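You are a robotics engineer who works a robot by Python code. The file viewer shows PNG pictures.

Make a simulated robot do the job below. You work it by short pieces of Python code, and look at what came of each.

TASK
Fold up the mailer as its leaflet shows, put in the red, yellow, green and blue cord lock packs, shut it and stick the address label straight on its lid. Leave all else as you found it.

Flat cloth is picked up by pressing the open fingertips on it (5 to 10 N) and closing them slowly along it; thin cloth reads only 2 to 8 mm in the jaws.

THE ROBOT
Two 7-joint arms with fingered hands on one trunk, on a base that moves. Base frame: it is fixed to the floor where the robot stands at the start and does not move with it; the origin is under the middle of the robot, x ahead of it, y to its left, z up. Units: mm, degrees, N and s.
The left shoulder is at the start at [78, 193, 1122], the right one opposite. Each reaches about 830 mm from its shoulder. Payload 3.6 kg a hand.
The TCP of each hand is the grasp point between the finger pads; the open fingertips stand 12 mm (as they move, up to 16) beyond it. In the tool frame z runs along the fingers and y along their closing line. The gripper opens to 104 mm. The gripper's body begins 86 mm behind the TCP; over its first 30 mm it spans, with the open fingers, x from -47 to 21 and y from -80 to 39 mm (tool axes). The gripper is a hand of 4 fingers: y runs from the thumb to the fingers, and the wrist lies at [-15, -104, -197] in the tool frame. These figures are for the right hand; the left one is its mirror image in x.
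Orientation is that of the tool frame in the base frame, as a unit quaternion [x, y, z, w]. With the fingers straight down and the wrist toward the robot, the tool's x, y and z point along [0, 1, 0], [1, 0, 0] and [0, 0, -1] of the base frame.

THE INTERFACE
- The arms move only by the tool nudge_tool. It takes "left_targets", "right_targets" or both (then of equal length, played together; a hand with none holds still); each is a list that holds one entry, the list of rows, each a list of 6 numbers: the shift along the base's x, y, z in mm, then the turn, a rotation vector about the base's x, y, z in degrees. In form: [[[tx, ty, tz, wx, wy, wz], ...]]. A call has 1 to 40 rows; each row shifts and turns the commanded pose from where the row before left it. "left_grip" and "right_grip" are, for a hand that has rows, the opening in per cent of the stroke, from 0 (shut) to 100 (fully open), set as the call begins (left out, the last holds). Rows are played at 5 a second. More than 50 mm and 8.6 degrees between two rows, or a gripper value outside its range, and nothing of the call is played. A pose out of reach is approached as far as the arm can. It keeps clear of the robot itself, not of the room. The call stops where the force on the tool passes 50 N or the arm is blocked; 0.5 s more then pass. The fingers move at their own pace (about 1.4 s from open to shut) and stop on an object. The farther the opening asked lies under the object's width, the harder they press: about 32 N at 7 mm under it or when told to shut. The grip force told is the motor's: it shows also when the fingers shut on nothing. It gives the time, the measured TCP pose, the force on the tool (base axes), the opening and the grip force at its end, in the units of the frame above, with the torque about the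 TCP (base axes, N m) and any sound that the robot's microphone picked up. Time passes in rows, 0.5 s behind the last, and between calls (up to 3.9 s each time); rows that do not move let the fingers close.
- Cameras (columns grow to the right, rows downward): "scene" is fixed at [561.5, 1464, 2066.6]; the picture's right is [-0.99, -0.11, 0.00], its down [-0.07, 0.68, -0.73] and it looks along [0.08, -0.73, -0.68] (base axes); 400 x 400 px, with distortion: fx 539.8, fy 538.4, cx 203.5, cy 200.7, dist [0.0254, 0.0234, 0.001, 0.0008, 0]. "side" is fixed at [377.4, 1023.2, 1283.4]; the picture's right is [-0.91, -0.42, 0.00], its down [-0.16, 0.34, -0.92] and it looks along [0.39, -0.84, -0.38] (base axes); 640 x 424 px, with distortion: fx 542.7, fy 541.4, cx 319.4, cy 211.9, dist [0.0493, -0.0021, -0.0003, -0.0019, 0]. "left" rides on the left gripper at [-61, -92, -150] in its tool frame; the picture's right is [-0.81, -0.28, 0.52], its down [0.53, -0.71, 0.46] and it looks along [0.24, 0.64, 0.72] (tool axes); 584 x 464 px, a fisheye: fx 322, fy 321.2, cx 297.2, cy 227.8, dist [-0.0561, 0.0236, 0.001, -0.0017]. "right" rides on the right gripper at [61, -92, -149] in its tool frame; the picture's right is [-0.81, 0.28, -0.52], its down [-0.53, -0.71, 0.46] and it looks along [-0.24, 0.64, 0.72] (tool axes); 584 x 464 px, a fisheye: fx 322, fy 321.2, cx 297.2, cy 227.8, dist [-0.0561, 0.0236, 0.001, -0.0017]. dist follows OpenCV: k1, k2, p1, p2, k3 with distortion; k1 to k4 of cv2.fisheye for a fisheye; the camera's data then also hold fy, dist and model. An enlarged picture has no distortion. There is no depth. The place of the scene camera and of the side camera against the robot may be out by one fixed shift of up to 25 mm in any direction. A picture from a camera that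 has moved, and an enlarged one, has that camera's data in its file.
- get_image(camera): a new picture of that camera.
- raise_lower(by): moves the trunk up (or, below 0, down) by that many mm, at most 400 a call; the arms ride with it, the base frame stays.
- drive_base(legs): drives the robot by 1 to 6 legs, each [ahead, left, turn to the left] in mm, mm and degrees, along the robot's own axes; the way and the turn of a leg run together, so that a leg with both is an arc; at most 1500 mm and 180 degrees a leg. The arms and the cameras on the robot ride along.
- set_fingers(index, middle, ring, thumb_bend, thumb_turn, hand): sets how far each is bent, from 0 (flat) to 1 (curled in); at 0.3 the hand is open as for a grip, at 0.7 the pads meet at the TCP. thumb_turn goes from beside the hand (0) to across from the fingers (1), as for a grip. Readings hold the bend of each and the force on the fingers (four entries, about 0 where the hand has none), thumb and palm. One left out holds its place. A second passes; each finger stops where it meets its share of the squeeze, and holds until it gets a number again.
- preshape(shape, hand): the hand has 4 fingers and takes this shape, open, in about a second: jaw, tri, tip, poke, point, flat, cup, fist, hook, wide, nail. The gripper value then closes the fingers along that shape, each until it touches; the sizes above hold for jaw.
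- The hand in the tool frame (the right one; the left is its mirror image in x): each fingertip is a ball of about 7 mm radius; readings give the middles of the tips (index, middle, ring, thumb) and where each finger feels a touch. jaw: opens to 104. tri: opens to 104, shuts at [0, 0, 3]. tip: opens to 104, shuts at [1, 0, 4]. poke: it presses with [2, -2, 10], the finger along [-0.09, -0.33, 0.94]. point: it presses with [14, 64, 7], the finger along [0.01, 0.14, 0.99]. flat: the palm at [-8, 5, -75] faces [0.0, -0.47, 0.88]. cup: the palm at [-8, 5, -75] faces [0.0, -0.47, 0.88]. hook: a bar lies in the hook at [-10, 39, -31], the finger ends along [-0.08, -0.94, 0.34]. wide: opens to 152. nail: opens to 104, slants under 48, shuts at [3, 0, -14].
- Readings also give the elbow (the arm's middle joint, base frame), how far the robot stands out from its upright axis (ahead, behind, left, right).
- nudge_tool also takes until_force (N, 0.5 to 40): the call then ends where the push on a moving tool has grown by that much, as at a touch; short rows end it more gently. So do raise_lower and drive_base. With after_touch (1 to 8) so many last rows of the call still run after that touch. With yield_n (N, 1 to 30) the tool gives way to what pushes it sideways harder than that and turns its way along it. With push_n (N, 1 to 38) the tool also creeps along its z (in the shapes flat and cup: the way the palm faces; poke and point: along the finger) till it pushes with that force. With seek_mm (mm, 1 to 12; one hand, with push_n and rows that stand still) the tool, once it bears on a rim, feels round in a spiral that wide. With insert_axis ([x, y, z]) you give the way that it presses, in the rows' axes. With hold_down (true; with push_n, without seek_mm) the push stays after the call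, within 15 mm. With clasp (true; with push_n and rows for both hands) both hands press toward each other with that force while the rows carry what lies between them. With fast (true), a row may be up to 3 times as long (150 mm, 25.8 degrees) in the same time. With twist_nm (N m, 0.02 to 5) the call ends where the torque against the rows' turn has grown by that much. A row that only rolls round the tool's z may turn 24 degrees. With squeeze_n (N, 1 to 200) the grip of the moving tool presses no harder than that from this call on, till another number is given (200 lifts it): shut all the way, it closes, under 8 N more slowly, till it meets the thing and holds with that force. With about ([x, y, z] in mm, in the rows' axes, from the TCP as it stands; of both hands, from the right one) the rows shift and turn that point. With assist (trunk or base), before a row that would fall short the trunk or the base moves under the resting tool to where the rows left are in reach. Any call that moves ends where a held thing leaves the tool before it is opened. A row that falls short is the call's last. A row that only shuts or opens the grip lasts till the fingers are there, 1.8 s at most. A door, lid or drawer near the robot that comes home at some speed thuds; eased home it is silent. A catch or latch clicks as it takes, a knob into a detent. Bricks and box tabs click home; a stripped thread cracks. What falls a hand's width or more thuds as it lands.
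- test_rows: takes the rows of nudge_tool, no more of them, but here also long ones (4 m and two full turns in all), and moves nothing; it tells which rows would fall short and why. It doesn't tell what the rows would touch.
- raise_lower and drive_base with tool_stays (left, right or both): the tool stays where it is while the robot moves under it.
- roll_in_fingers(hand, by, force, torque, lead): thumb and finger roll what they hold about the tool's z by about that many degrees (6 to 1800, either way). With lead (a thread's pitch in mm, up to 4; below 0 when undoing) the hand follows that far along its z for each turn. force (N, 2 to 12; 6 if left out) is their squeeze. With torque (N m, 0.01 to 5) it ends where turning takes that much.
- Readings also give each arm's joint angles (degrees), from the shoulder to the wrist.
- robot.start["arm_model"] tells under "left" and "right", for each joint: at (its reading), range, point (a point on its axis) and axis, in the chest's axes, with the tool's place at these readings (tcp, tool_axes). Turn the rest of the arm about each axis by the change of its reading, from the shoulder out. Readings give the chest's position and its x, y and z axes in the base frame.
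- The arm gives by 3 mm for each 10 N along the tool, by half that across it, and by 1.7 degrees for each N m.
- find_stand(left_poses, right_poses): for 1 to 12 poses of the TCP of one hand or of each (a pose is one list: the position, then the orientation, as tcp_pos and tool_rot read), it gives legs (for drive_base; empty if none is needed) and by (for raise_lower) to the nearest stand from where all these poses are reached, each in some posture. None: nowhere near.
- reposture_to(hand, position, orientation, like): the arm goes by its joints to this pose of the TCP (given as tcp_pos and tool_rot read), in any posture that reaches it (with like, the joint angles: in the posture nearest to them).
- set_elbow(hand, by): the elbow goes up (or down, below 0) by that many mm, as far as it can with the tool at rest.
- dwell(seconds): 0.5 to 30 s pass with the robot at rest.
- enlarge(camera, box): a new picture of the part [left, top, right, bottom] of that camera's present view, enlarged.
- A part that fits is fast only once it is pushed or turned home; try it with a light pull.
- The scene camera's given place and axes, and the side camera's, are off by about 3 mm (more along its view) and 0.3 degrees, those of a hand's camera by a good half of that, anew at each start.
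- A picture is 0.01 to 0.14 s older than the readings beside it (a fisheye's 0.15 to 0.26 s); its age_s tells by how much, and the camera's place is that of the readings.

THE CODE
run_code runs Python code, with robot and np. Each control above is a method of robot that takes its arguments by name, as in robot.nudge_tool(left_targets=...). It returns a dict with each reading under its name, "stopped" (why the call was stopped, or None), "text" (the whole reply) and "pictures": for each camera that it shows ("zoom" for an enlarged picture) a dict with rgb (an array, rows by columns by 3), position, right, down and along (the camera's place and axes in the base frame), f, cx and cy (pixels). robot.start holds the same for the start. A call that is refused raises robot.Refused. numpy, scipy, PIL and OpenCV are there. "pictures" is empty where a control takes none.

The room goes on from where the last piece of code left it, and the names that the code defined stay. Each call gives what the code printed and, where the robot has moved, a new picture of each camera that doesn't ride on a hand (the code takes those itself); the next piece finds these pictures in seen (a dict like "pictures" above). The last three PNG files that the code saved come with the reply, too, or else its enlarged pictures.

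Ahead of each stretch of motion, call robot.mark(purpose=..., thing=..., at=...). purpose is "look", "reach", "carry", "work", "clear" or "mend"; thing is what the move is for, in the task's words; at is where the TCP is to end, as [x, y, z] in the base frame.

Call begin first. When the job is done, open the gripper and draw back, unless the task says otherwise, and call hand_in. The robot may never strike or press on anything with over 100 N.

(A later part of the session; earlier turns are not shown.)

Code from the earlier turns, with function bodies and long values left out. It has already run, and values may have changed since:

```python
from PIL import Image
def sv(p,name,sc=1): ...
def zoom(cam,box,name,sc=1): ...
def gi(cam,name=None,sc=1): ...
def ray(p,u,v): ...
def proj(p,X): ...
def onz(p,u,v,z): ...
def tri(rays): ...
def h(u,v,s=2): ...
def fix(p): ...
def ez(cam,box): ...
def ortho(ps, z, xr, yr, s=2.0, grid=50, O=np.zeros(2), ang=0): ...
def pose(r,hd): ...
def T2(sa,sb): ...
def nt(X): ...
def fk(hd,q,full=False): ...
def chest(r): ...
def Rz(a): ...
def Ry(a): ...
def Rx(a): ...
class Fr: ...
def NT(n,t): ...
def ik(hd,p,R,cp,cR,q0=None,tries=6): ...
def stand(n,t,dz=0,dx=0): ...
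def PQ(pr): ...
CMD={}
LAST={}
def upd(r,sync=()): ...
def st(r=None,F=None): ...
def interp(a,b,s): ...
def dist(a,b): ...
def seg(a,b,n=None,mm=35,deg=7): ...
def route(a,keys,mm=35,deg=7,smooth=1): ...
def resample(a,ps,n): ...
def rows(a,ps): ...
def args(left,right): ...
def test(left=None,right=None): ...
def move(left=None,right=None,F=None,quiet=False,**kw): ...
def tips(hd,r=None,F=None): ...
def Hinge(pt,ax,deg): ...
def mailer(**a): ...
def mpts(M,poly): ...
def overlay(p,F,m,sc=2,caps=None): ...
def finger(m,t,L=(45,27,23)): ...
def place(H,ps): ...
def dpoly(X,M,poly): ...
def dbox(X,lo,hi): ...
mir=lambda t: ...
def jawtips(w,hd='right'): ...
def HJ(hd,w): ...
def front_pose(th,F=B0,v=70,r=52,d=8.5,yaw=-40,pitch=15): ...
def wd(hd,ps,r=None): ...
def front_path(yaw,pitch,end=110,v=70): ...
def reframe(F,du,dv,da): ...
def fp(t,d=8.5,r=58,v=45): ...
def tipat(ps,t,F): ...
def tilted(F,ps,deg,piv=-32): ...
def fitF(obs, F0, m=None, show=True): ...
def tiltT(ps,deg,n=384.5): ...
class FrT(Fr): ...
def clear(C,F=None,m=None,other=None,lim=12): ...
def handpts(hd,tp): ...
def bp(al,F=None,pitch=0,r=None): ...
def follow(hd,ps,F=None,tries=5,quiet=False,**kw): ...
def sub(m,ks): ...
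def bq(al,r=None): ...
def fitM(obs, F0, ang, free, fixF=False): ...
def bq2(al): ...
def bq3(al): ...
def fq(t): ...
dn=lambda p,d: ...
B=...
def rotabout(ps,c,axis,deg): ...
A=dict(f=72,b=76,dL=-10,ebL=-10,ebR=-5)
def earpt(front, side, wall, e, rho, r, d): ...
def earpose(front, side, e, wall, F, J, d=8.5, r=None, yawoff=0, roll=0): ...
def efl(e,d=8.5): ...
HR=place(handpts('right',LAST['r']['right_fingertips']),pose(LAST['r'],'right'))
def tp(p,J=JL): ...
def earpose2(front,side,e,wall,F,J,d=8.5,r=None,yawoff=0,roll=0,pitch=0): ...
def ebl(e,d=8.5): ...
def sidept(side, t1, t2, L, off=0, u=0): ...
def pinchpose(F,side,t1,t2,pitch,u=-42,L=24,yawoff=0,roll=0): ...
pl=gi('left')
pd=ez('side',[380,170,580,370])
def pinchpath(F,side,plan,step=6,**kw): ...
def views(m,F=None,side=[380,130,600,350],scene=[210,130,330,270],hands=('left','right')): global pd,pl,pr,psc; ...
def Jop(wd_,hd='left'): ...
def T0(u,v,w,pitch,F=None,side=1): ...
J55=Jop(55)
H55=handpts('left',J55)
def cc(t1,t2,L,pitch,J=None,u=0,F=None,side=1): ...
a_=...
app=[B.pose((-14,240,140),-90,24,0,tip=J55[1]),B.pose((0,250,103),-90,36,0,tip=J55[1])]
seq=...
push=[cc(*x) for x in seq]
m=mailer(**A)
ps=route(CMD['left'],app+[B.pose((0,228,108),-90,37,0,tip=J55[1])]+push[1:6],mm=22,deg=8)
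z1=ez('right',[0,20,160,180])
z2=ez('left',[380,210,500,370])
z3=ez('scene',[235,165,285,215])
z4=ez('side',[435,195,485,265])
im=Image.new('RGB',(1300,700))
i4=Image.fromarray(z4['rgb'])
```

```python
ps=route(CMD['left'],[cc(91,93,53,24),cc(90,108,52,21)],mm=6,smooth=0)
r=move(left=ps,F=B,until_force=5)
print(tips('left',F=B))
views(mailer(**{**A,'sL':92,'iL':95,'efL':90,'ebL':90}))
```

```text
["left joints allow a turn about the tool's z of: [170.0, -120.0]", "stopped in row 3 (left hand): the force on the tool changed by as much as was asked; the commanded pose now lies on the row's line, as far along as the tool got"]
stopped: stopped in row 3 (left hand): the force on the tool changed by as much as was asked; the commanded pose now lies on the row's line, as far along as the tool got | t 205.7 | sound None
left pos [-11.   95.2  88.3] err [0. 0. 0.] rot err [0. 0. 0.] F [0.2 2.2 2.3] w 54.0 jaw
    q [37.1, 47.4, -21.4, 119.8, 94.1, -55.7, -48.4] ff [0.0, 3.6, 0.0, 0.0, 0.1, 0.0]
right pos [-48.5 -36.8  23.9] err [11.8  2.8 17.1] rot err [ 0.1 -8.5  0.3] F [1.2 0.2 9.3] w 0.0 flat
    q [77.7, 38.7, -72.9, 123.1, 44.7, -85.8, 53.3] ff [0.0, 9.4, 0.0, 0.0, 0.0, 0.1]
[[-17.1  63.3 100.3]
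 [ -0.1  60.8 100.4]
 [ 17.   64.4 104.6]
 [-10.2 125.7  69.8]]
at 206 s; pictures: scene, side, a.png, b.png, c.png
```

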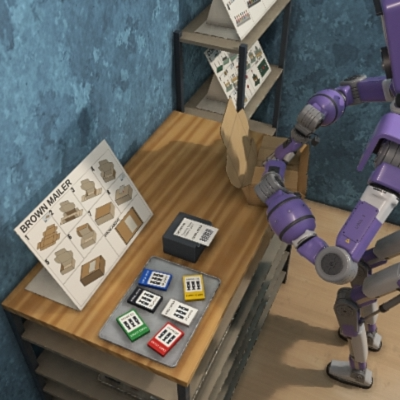

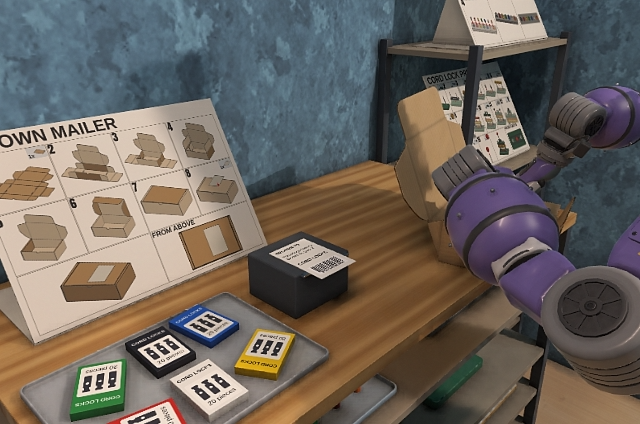

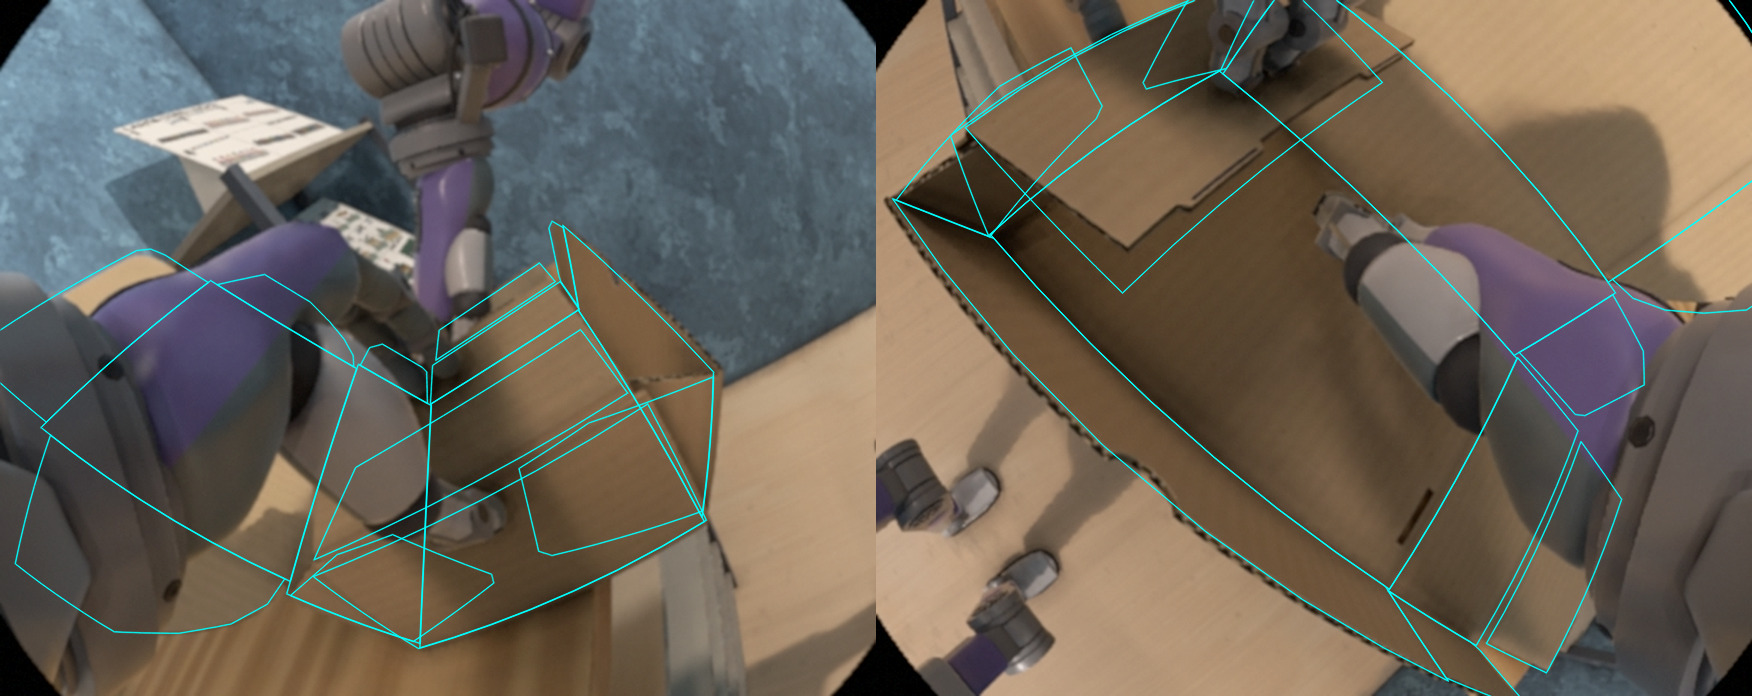

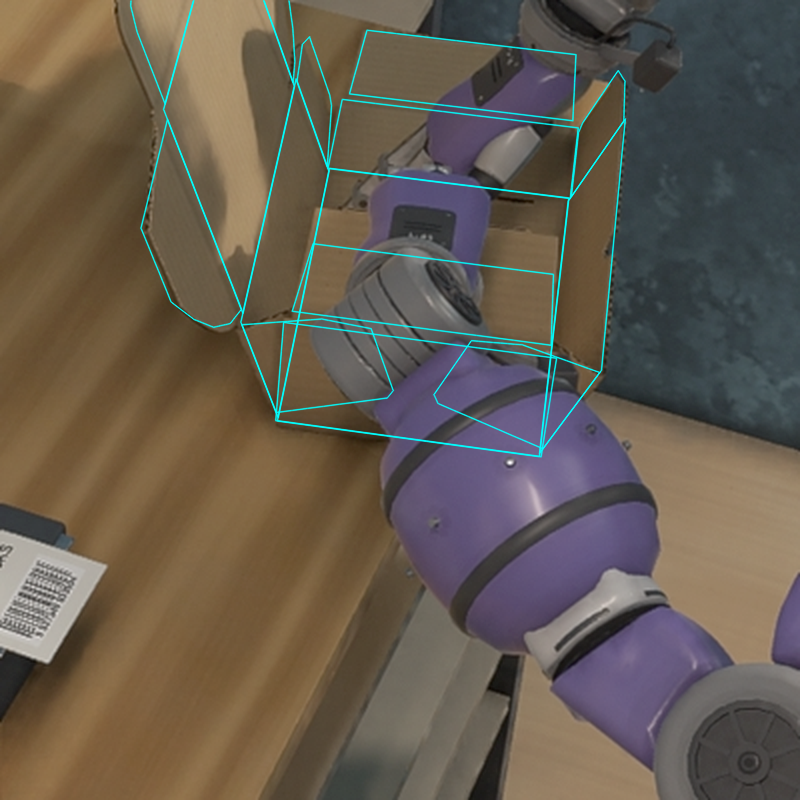

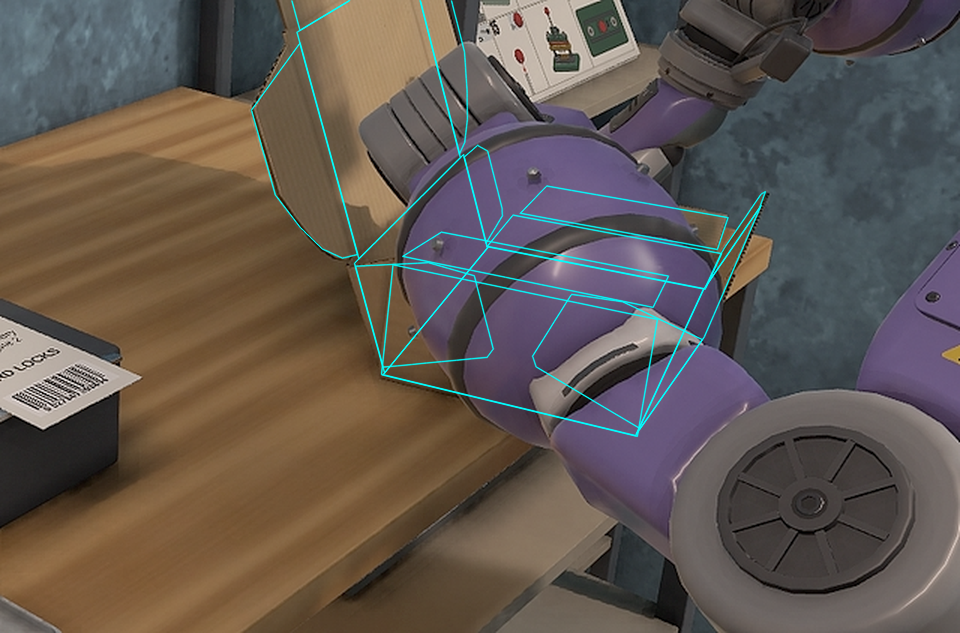

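```python
r=LAST['r'];print(r['right_bend'],r['right_fingertips'],r['left_bend'])
p=pose(r,'right');print(np.round(tips('right',F=B)),np.round((B.ori(0,0,0).inv()*p[1]).as_rotvec(degrees=True)), np.round(B.inv(p[0]+p[1].apply([0,100,0]))-B.inv(p[0])))
HFR=handpts('right',r['right_fingertips'])
HL=place(handpts('left',r['left_fingertips']),pose(r,'left'))
over=B.pose((0,-140,105),0,0,0)
k=[(p[0]+np.array([0,0,25])+B.P([[-8,-14,0]])[0]-B.P([[0,0,0]])[0],p[1]),B.pose((-45,-105,95),28,0,0),B.pose((-25,-140,112),8,0,0)]
ps=route(p,k,mm=25,deg=7)
m=mailer(**{**A,'sL':97,'iL':68,'efL':100,'ebL':100})
for q in ps:print(np.round(B.inv(q[0])),clear(place(HFR,q),B,m,HL,lim=12))
print(robot.test_rows(**args(None,ps)[0])['text'][:80])
```

```text
[0.0, 0.08, 0.0, 0.71, 0.0] [[12.1, 97.1, -25.0], [-10.4, 95.2, -7.7], [-32.6, 98.5, -24.1], [40.8, 56.8, -46.5]] [0.5, 0.47, 0.49, 0.49, 1.0]
[[ 48.  -6.  21.]
 [ 45. -29.   4.]
 [ 57. -50.  19.]
 [ 10.  16.  53.]] [ 16.  -1. -11.] [ 94.  18. -28.]
[-52. -44.  36.] ['base:middleD 10']
[-55. -52.  49.] []
[-54. -64.  60.] []
[-51. -78.  72.] []
[-48. -91.  83.] []
[ -44. -105.   94.] []
[ -38. -117.  101.] []
[ -32. -128.  106.] []
[ -25. -140.  112.] []
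every row is in reach
right fingertips at the last pose, as now bent (base frame
at 206 s; pictures: scene, side
```

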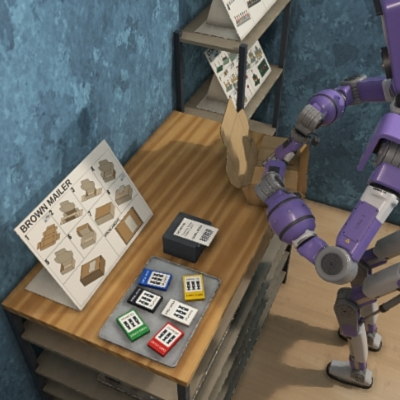

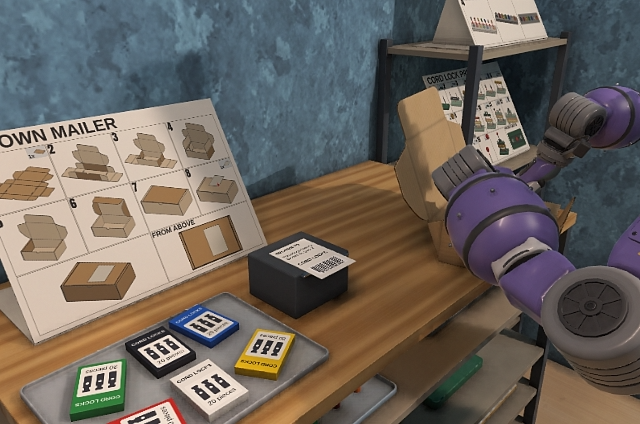

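```python
dB=lambda u,v,w,F=None:(F or B).P([[u,v,w]])[0]-(F or B).P([[0,0,0]])[0]
robot.mark(purpose='mend',thing='mailer front and back walls',at=list(map(float,B.P([[0,-140,50]])[0])))
pL=CMD['left'];r=move(left=[(pL[0]+dB(0,3,-4),pL[1])],F=B)
p=pose(r,'right');CMD['right']=p
k=[(p[0]+dB(-6,-12,28),p[1]),B.pose((-40,-105,100),6,-6,0),B.pose((-12,-142,112),0,2,0)]
ps=route(p,k,mm=28,deg=7)
r=move(right=ps,F=B);CMD['right']=pose(r,'right')
r=robot.preshape(shape='wide',hand='right');upd(r,False) if False else None
LAST['r']=r;print(r['right_bend'],r['right_fingertips']);st(r,B)
```

```text
["left joints allow a turn about the tool's z of: [170.0, -120.0]"]
stopped: None | t 206.4 | sound None
left pos [-9.1 97.3 86. ] err [ 1.8 -1.1  1.7] rot err [-0.4  0.1 -0.1] F [-0.8  0.4  6.2] w 55.8 jaw
    q [36.6, 47.4, -21.1, 119.3, 94.8, -55.6, -49.6] ff [0.0, 5.3, 0.0, 0.1, 0.0, 0.0]
right pos [-51.6 -36.9  22.2] err [ 8.7  2.9 15.4] rot err [ 0.1 -7.7  0.5] F [-2.4  0.2  8.1] w 0.0 flat
    q [77.7, 38.6, -72.9, 122.9, 45.2, -86.0, 53.2] ff [0.0, 8.7, 0.0, 0.0, 0.0, 0.0]
["right joints allow a turn about the tool's z of: [110.0, -220.0]"]
stopped: None | t 208.5 | sound None
left pos [-8.1 96.7 85.3] err [ 2.7 -1.8  1. ] rot err [-0.4  0.1 -0. ] F [ 0.9 -0.4  5.4] w 53.7 jaw
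    q [36.6, 47.4, -21.1, 119.3, 94.8, -55.6, -49.6] ff [0.1, 6.2, 0.1, 0.1, 0.1, 0.1]
right pos [ -14.2 -144.8  108.6] err [-2.4 -2.6 -3.4] rot err [ 0.6  1.7 -0.1] F [ 0.6 -0.7 -0.5] w 0.0 flat
    q [77.5, 58.6, -60.2, 132.6, 42.9, -77.4, 55.4] ff [0.1, 0.0, 0.0, 0.0, 0.0, 0.0]
[0.14, 0.16, 0.12, 0.01, 0.8] [[6.2, 82.3, -14.0], [-10.8, 82.5, -12.9], [-28.1, 83.5, -17.2], [11.4, -75.2, -7.7]]
stopped: None | t 209.4 | sound None
left pos [-8.3 96.7 85.4] err [ 2.5 -1.7  1.1] rot err [-0.5  0.1 -0.1] F [-0.5 -0.1  6.2] w 53.8 jaw
    q [36.6, 47.4, -21.1, 119.3, 94.8, -55.6, -49.6] ff [0.0, 6.4, 0.0, 0.1, 0.0, 0.0]
right pos [ -14.4 -144.7  108.3] err [-0.2  0.2 -0.3] rot err [-0.  -0.2  0.1] F [0.6 0.6 0.2] w 127.5 wide
    q [77.5, 58.6, -60.2, 132.7, 42.9, -77.4, 55.4] ff [0.0, 0.1, 0.1, 0.0, 0.1, 0.1]
at 209 s; pictures: scene, side
```

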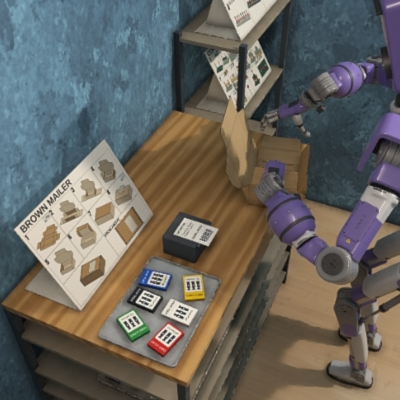

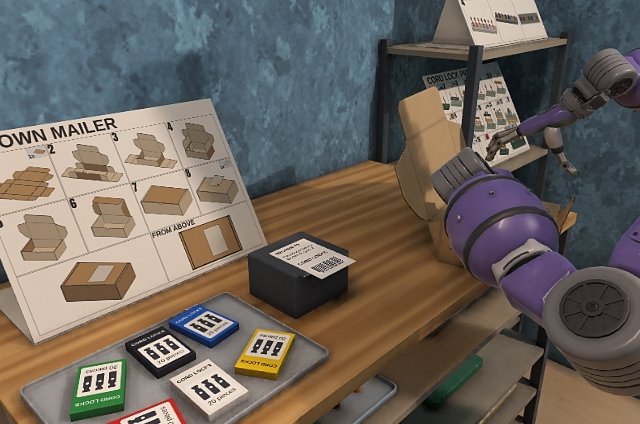

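```python
r=robot.set_fingers(index=0.42,middle=0.0,ring=0.42,thumb_bend=0.0,thumb_turn=1.0,hand='right');LAST['r']=r
print(r['right_bend'],r['right_fingertips']);print(tips('right',F=B))
views(mailer(**{**A,'sL':95,'iL':70,'efL':100,'ebL':100}),side=[440,110,620,290],scene=[220,90,330,200])
```

```text
[0.42, 0.07, 0.42, 0.0, 1.0] [[5.5, 44.1, 3.4], [-10.0, 97.5, -12.2], [-27.2, 44.4, 0.5], [1.8, -77.3, -7.7]]
[[  29.7 -139.3  105.1]
 [  83.  -154.9  120.8]
 [  30.  -172.   107.8]
 [ -91.7 -143.   115.7]]
at 211 s; pictures: scene, side, a.png, b.png, c.png
```

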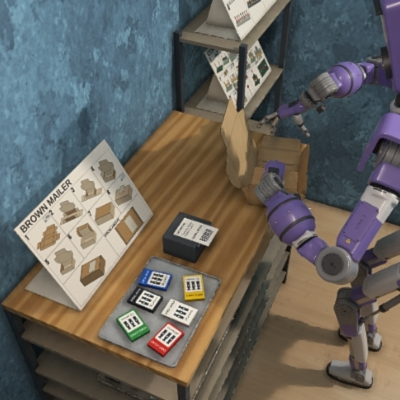

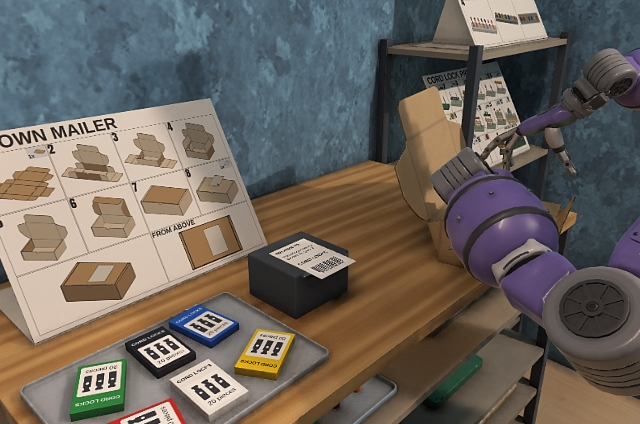

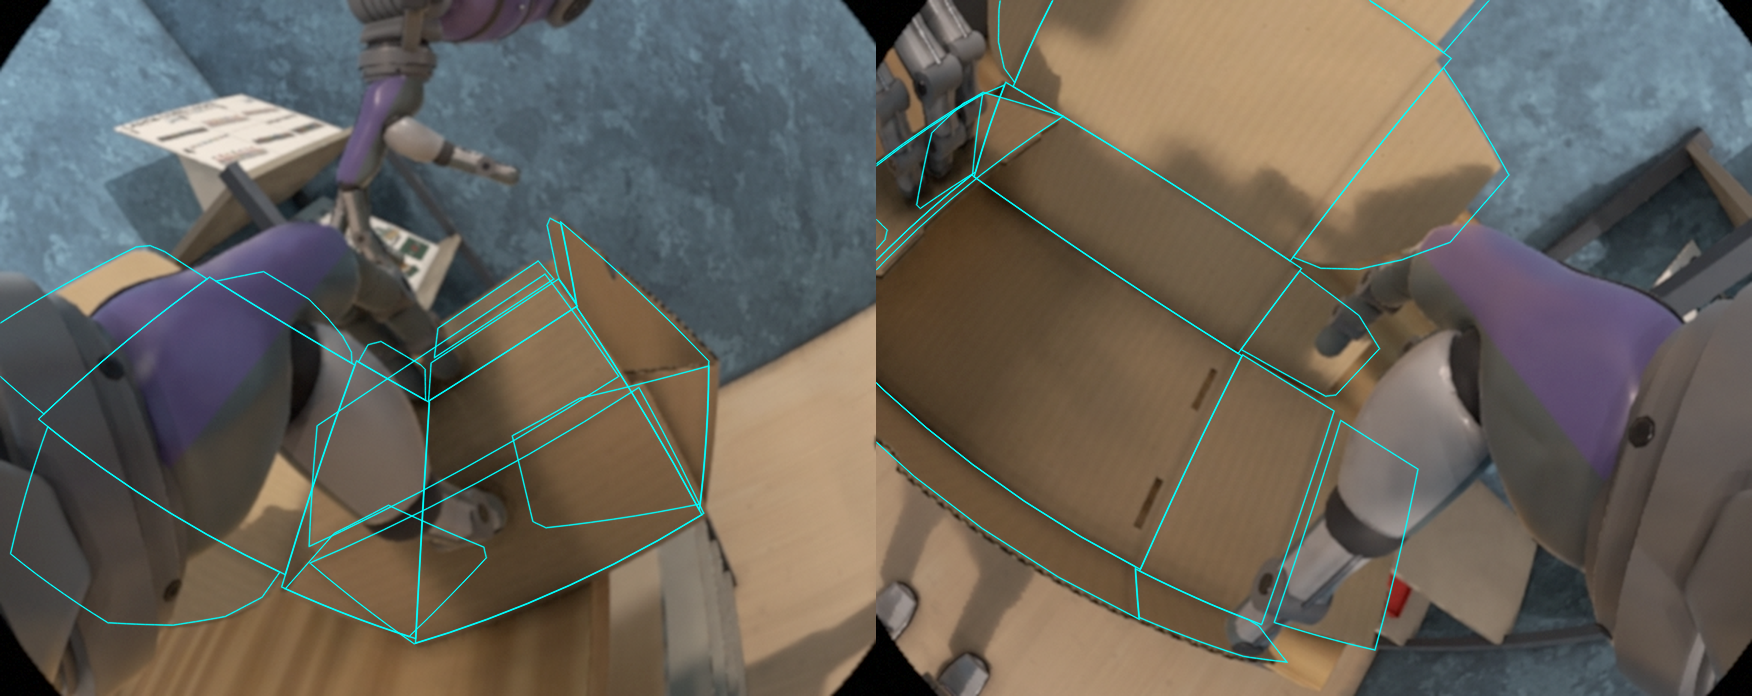

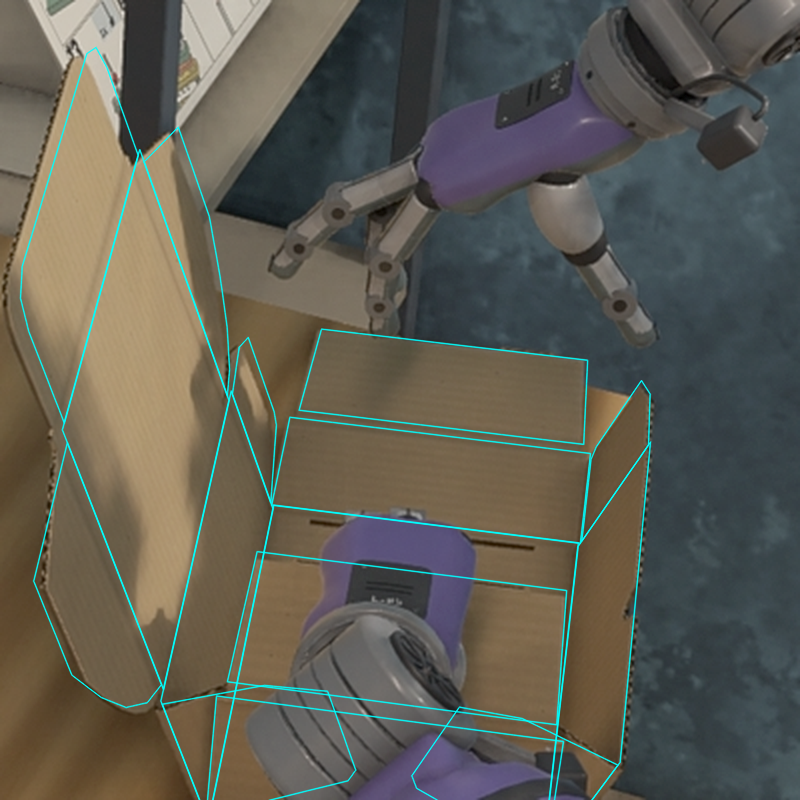

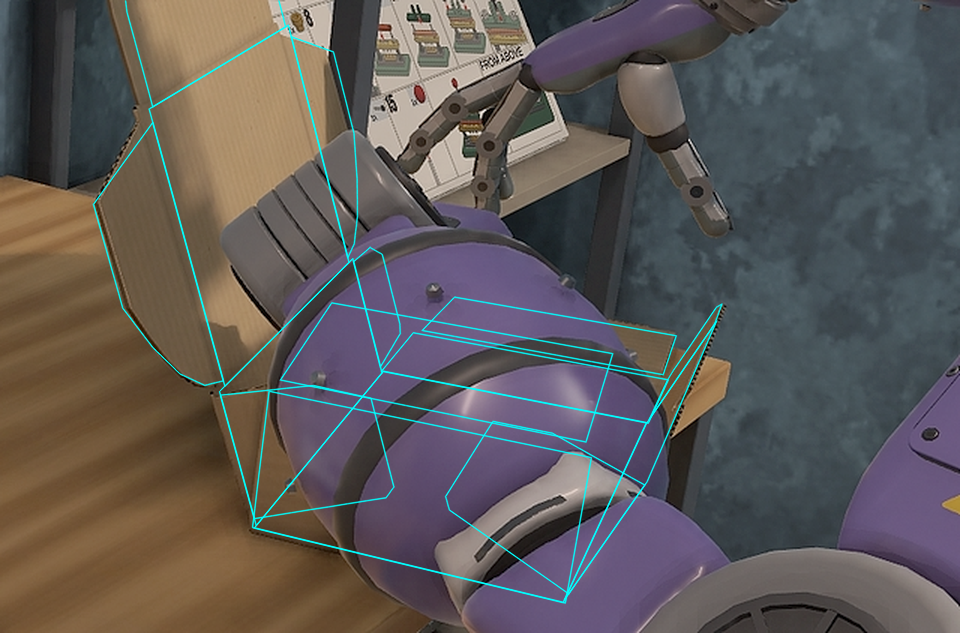

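```python
z1=ez('right',[250,140,370,280]);z2=ez('scene',[245,130,315,170]);z3=ez('right',[160,350,300,464])
m=mailer(**{**A,'f':68,'b':69.5,'sL':95,'iL':70,'efL':100,'ebL':100})
overlay(z1,B,m,1.5).save('a.png');overlay(z2,B,m,2.5).save('b.png');overlay(z3,B,m,1.5).save('c.png')
```

```text
at 211 s; pictures: a.png, b.png, c.png
```

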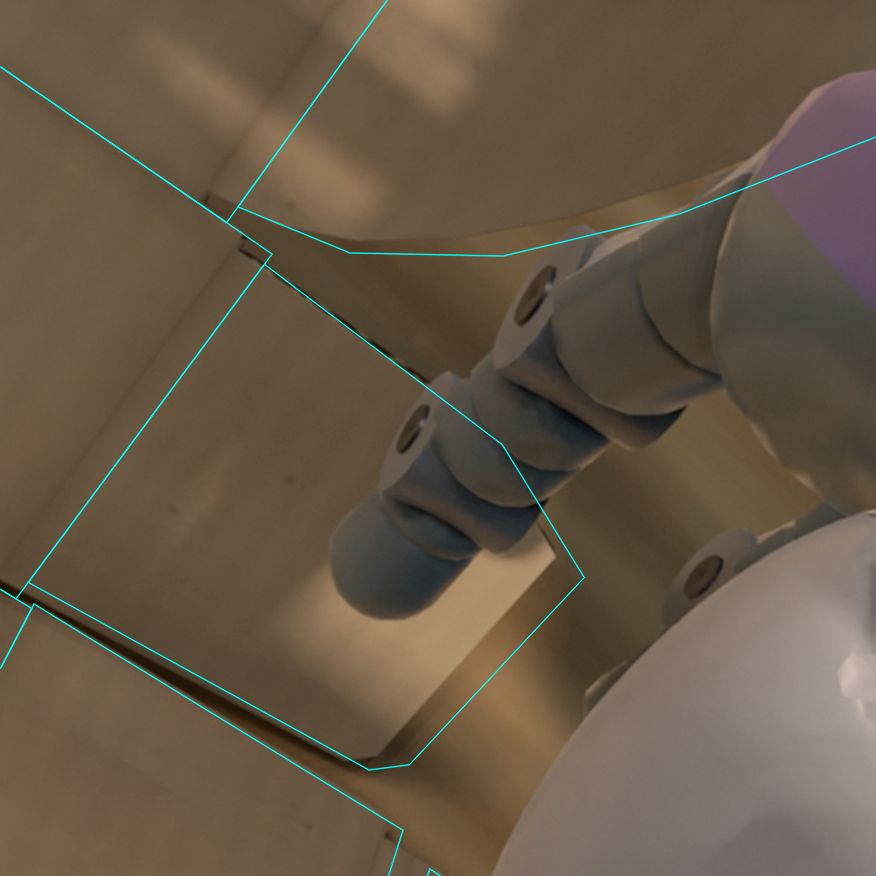

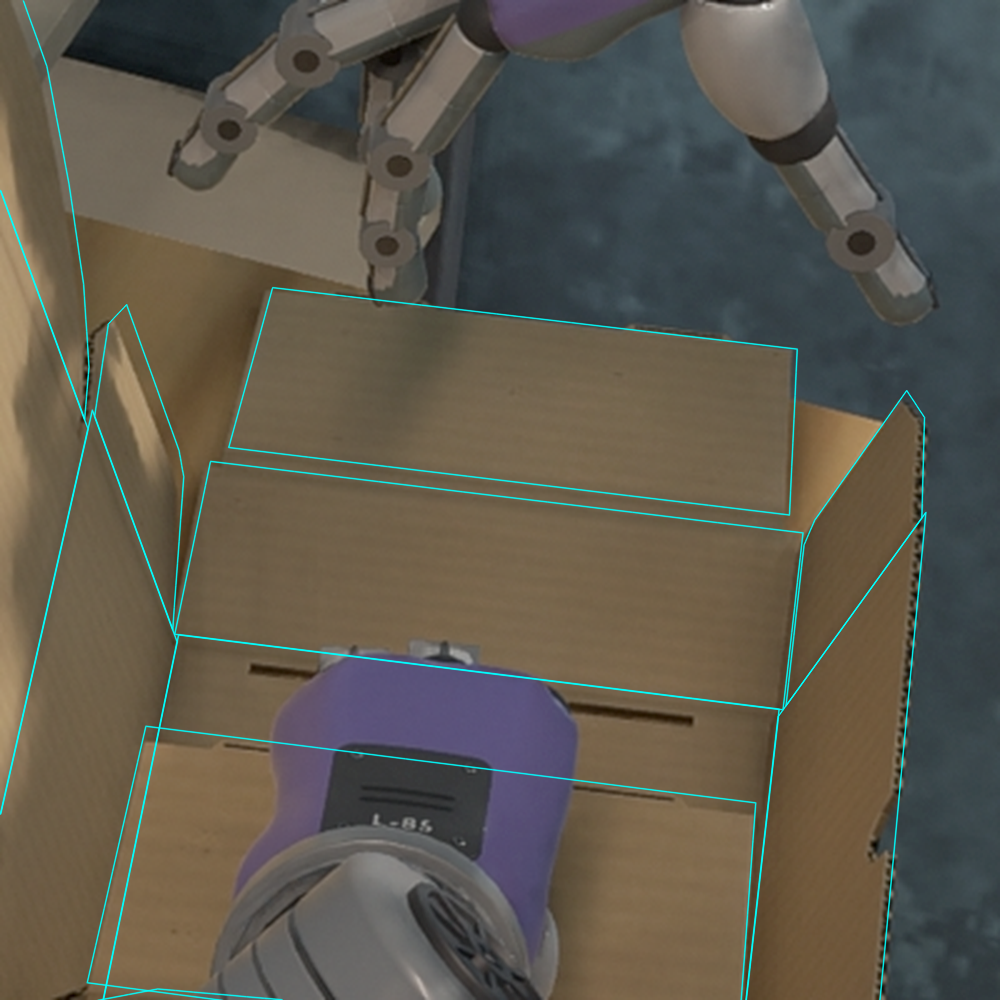

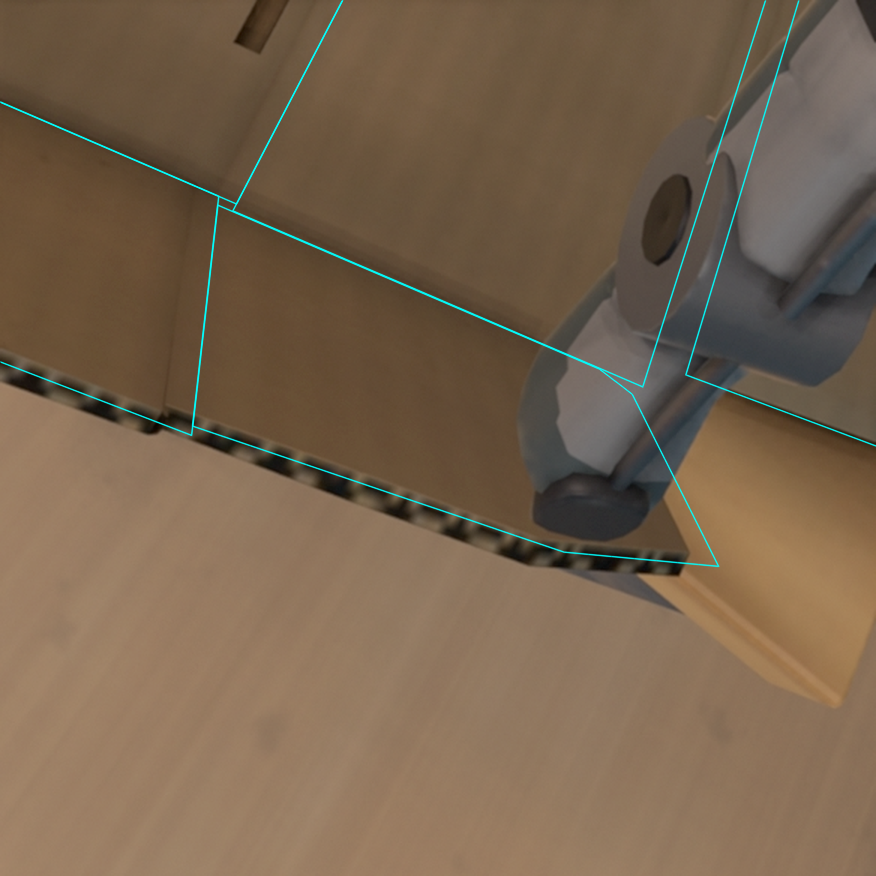

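```python
B=reframe(B,0,2.5,0)
A.update(f=68.5,b=69,ebR=-8)
r=LAST['r'];TR=np.array(r['right_fingertips']);HW=handpts('right',TR);CMD['right']=pose(r,'right')
mt=lambda u,w,pitch,v=-160:B.pose((u,v,w),0,pitch,0,tip=TR[1])
ps=route(CMD['right'],[mt(92,93,-7),mt(112,78,-9),mt(119,66,-9)],mm=14,deg=6)
m=mailer(**{**A,'sL':95,'iL':70,'efL':100,'ebL':100})
HL=place(handpts('left',r['left_fingertips']),pose(r,'left'))
for q in ps:print(tp(q,TR[[1,1,0,3]]),clear(place(HW,q),B,m,HL,lim=8))
pull=route(ps[-1],[mt(106,65,-9),mt(90,66,-8),mt(76,67,-7),mt(65,68,-6)],mm=8,smooth=0)
print(robot.test_rows(**args(None,ps+pull)[0])['text'][:80])
```

```text
[[88.0, -159.0, 107.0], [33.0, -143.0, 95.0], [-87.0, -147.0, 113.0]] []
[[93.0, -160.0, 95.0], [39.0, -144.0, 85.0], [-81.0, -148.0, 109.0]] []
[[102.0, -160.0, 85.0], [47.0, -144.0, 77.0], [-72.0, -148.0, 105.0]] ['dR:middleD 7']
[[111.0, -160.0, 77.0], [56.0, -144.0, 70.0], [-62.0, -148.0, 99.0]] ['ebR:middleD 7', 'dR:middleD 2']
[[119.0, -160.0, 66.0], [64.0, -144.0, 59.0], [-54.0, -148.0, 89.0]] ['ebR:middleD 4', 'dR:middleM -1']
every row is in reach
right fingertips at the last pose, as now bent (base frame
at 211 s; pictures: scene, side
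```

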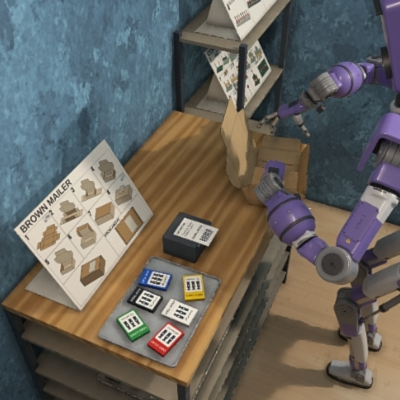

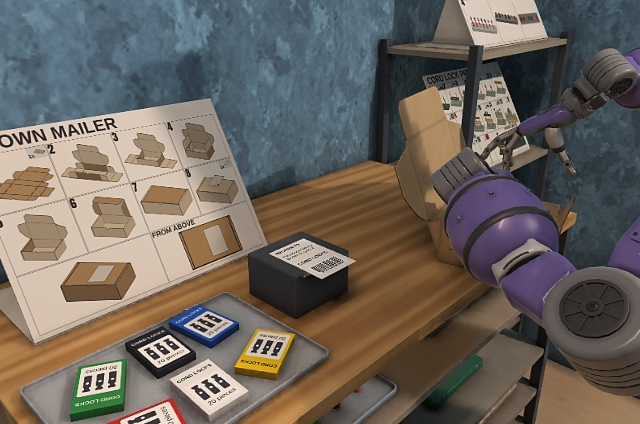

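```python
mt=lambda u,w,pitch,v=-164:B.pose((u,v,w),0,pitch,0,tip=TR[1])
ps=route(CMD['right'],[mt(92,93,-5),mt(112,77,-6),mt(119,66,-6)],mm=14,deg=6)
print([clear(place(HW,q),B,m,HL,lim=8) for q in ps[-2:]])
robot.mark(purpose='mend',thing='mailer back wall',at=list(map(float,mt(65,68,-6)[0])))
pL=CMD['left'];ease=(pL[0]+dB(0,0,4),pL[1])
r=move(right=ps,left=[pL]*(len(ps)-1)+[ease],F=B)
pull=route(ps[-1],[mt(106,65,-7),mt(90,66,-7),mt(78,67,-7)],mm=8,smooth=0)
r=move(right=pull,F=B);print(tips('right',F=B))
views(mailer(**{**A,'b':86,'ebR':10,'sL':95,'iL':70,'efL':100,'ebL':100}),side=[440,110,620,290],scene=[220,100,330,210])
```

```text
[['ebR:middleD 7', 'dR:middleM 5'], ['ebR:middleD 4', 'dR:middleM 3']]
["left joints allow a turn about the tool's z of: [170.0, -120.0]", "right joints allow a turn about the tool's z of: [120.0, -200.0]"]
stopped: None | t 212.3 | sound None
left pos [-8.4 95.2 87. ] err [ 2.5 -0.7 -1.3] rot err [-0.1  0.1 -0.3] F [ 1.3 -0.6  2.2] w 53.0 jaw
    q [36.8, 47.6, -21.1, 119.6, 94.6, -55.8, -49.0] ff [0.0, 2.7, 0.0, 0.0, 0.0, 0.0]
right pos [  22.2 -153.8   63.9] err [ 1.4  0.1 -0.2] rot err [-0.3 -0.1 -0.1] F [-0.2 -0.8  0.5] w 107.7 fingers
    q [79.1, 51.4, -64.1, 118.2, 45.2, -75.5, 48.9] ff [0.1, 0.0, 0.0, 0.0, 0.0, 0.0]
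["right joints allow a turn about the tool's z of: [110.0, -220.0]"]
stopped: None | t 214.1 | sound None
left pos [-8.9 94.9 86.3] err [ 2. -1. -2.] rot err [ 0.   0.1 -0.1] F [0.9 1.1 1.9] w 53.7 jaw
    q [36.9, 47.7, -21.1, 119.6, 94.6, -55.9, -48.9] ff [0.0, 2.0, 0.0, 0.0, 0.0, 0.0]
right pos [ -18.6 -151.8   66.3] err [ 1.9  2.1 -0.5] rot err [-0.2 -0.  -0. ] F [-0.2 -0.4 -0.1] w 107.7 fingers
    q [76.5, 56.4, -63.3, 126.5, 45.2, -77.3, 52.3] ff [0.0, 0.0, 0.0, 0.1, 0.0, 0.0]
[[  24.8 -146.3   57.6]
 [  89.3 -161.7   73. ]
 [  25.4 -179.    60.5]
 [ -94.4 -149.9   83.3]]
at 214 s; pictures: scene, side, a.png, b.png, c.png
```

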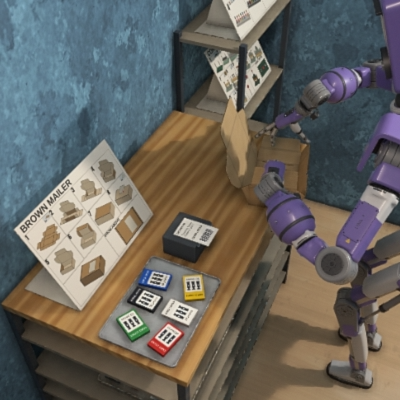

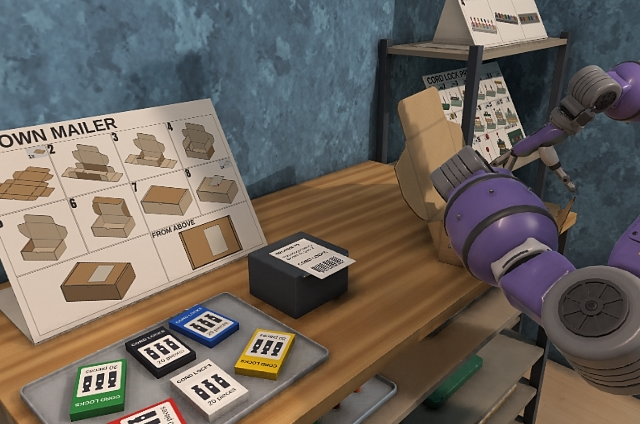

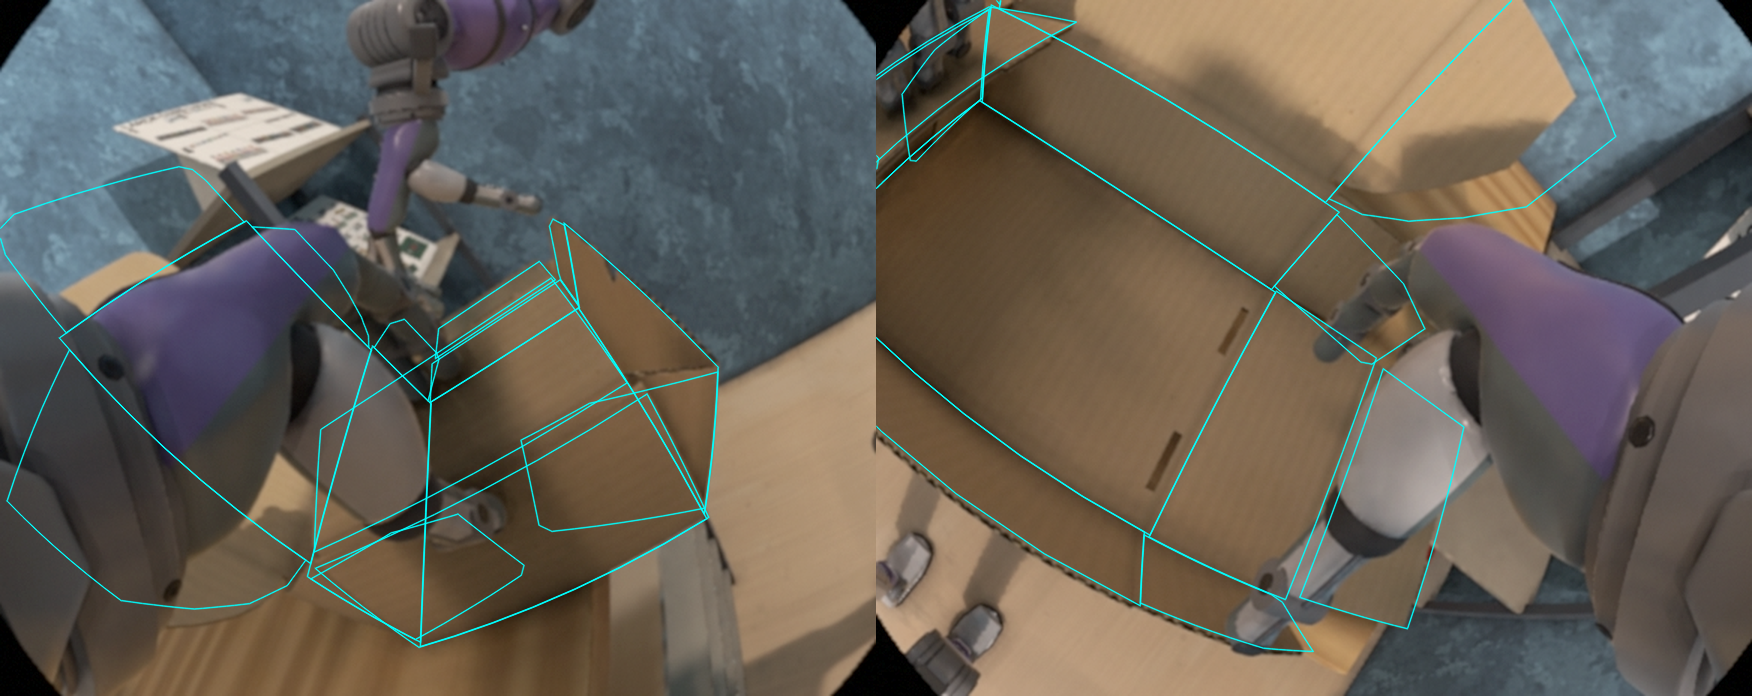

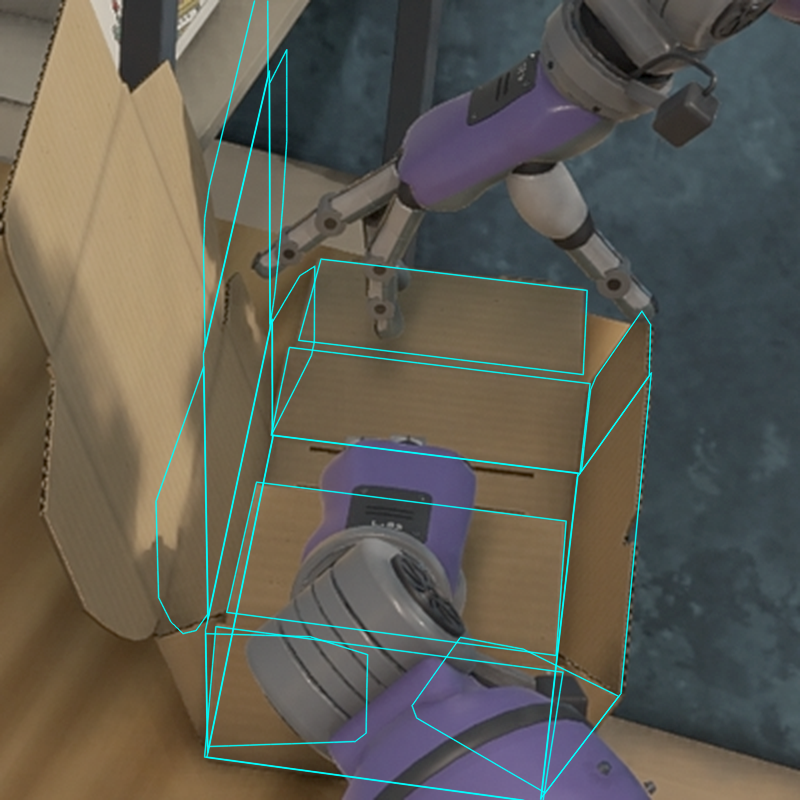

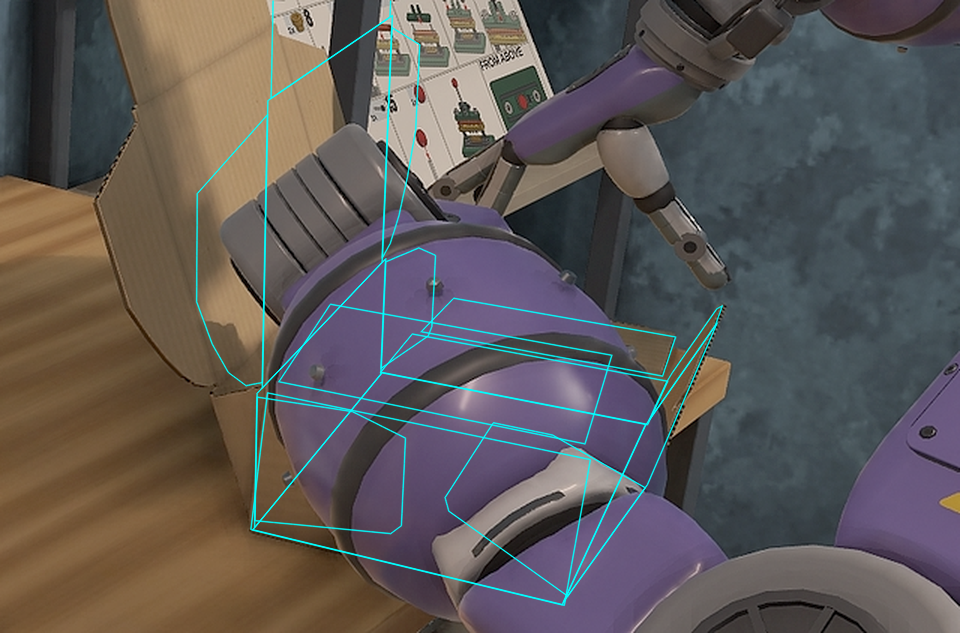

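```python
r=LAST['r'];TR=np.array(r['right_fingertips']);print(TR);HW=handpts('right',TR)
mt=lambda u,w,pitch,v=-163:B.pose((u,v,w),0,pitch,0,tip=TR[1])
ps=route(CMD['right'],[mt(112,74,-8),mt(121,60,-9)],mm=10,deg=6,smooth=0)
m=mailer(**{**A,'sL':95,'iL':70,'efL':100,'ebL':100})
print([clear(place(HW,q),B,m,HL,lim=8) for q in ps])
pull=route(ps[-1],[mt(110,60,-9),mt(96,62,-9),mt(85,63,-9)],mm=7,smooth=0)
robot.mark(purpose='mend',thing='mailer back wall',at=list(map(float,pull[-1][0])))
r=move(right=ps+pull,F=B);print(tips('right',F=B))
views(mailer(**{**A,'b':86,'ebR':10,'sL':95,'iL':70,'efL':100,'ebL':100}),side=[440,110,620,290],scene=[220,100,330,210])
```

```text
[[  5.5  44.1   3.4]
 [ -9.9 106.3 -19.7]
 [-27.2  44.4   0.5]
 [  1.8 -77.3  -7.7]]
[[], ['ebR:middleD 5'], ['ebR:middleD 5', 'dR:middleD 8'], ['ebR:middleD 2', 'dR:middleM 7'], ['ebR:middleD 2', 'dR:middleM 8']]
["right joints allow a turn about the tool's z of: [120.0, -210.0]"]
stopped: None | t 217.0 | sound None
left pos [-9.1 94.8 86.2] err [ 1.8 -1.1 -2.1] rot err [ 0.   0.1 -0.1] F [-0.7  0.9  1.5] w 53.8 jaw
    q [36.8, 47.7, -21.1, 119.6, 94.7, -55.9, -49.0] ff [0.0, 2.5, 0.0, 0.1, 0.0, 0.0]
right pos [ -21.  -153.    60.8] err [ 2.1 -0.1  0.6] rot err [-0.3 -0.2 -0.2] F [-0.2 -1.2  1.1] w 107.7 fingers
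    q [77.1, 55.7, -64.2, 125.2, 46.5, -78.0, 51.9] ff [0.0, 1.5, 0.0, 0.1, 0.0, 0.0]
[[  22.1 -147.7   50.7]
 [  85.3 -163.8   61.9]
 [  22.7 -180.4   53.7]
 [ -96.2 -150.9   80.2]]
at 217 s; pictures: scene, side, a.png, b.png, c.png
```

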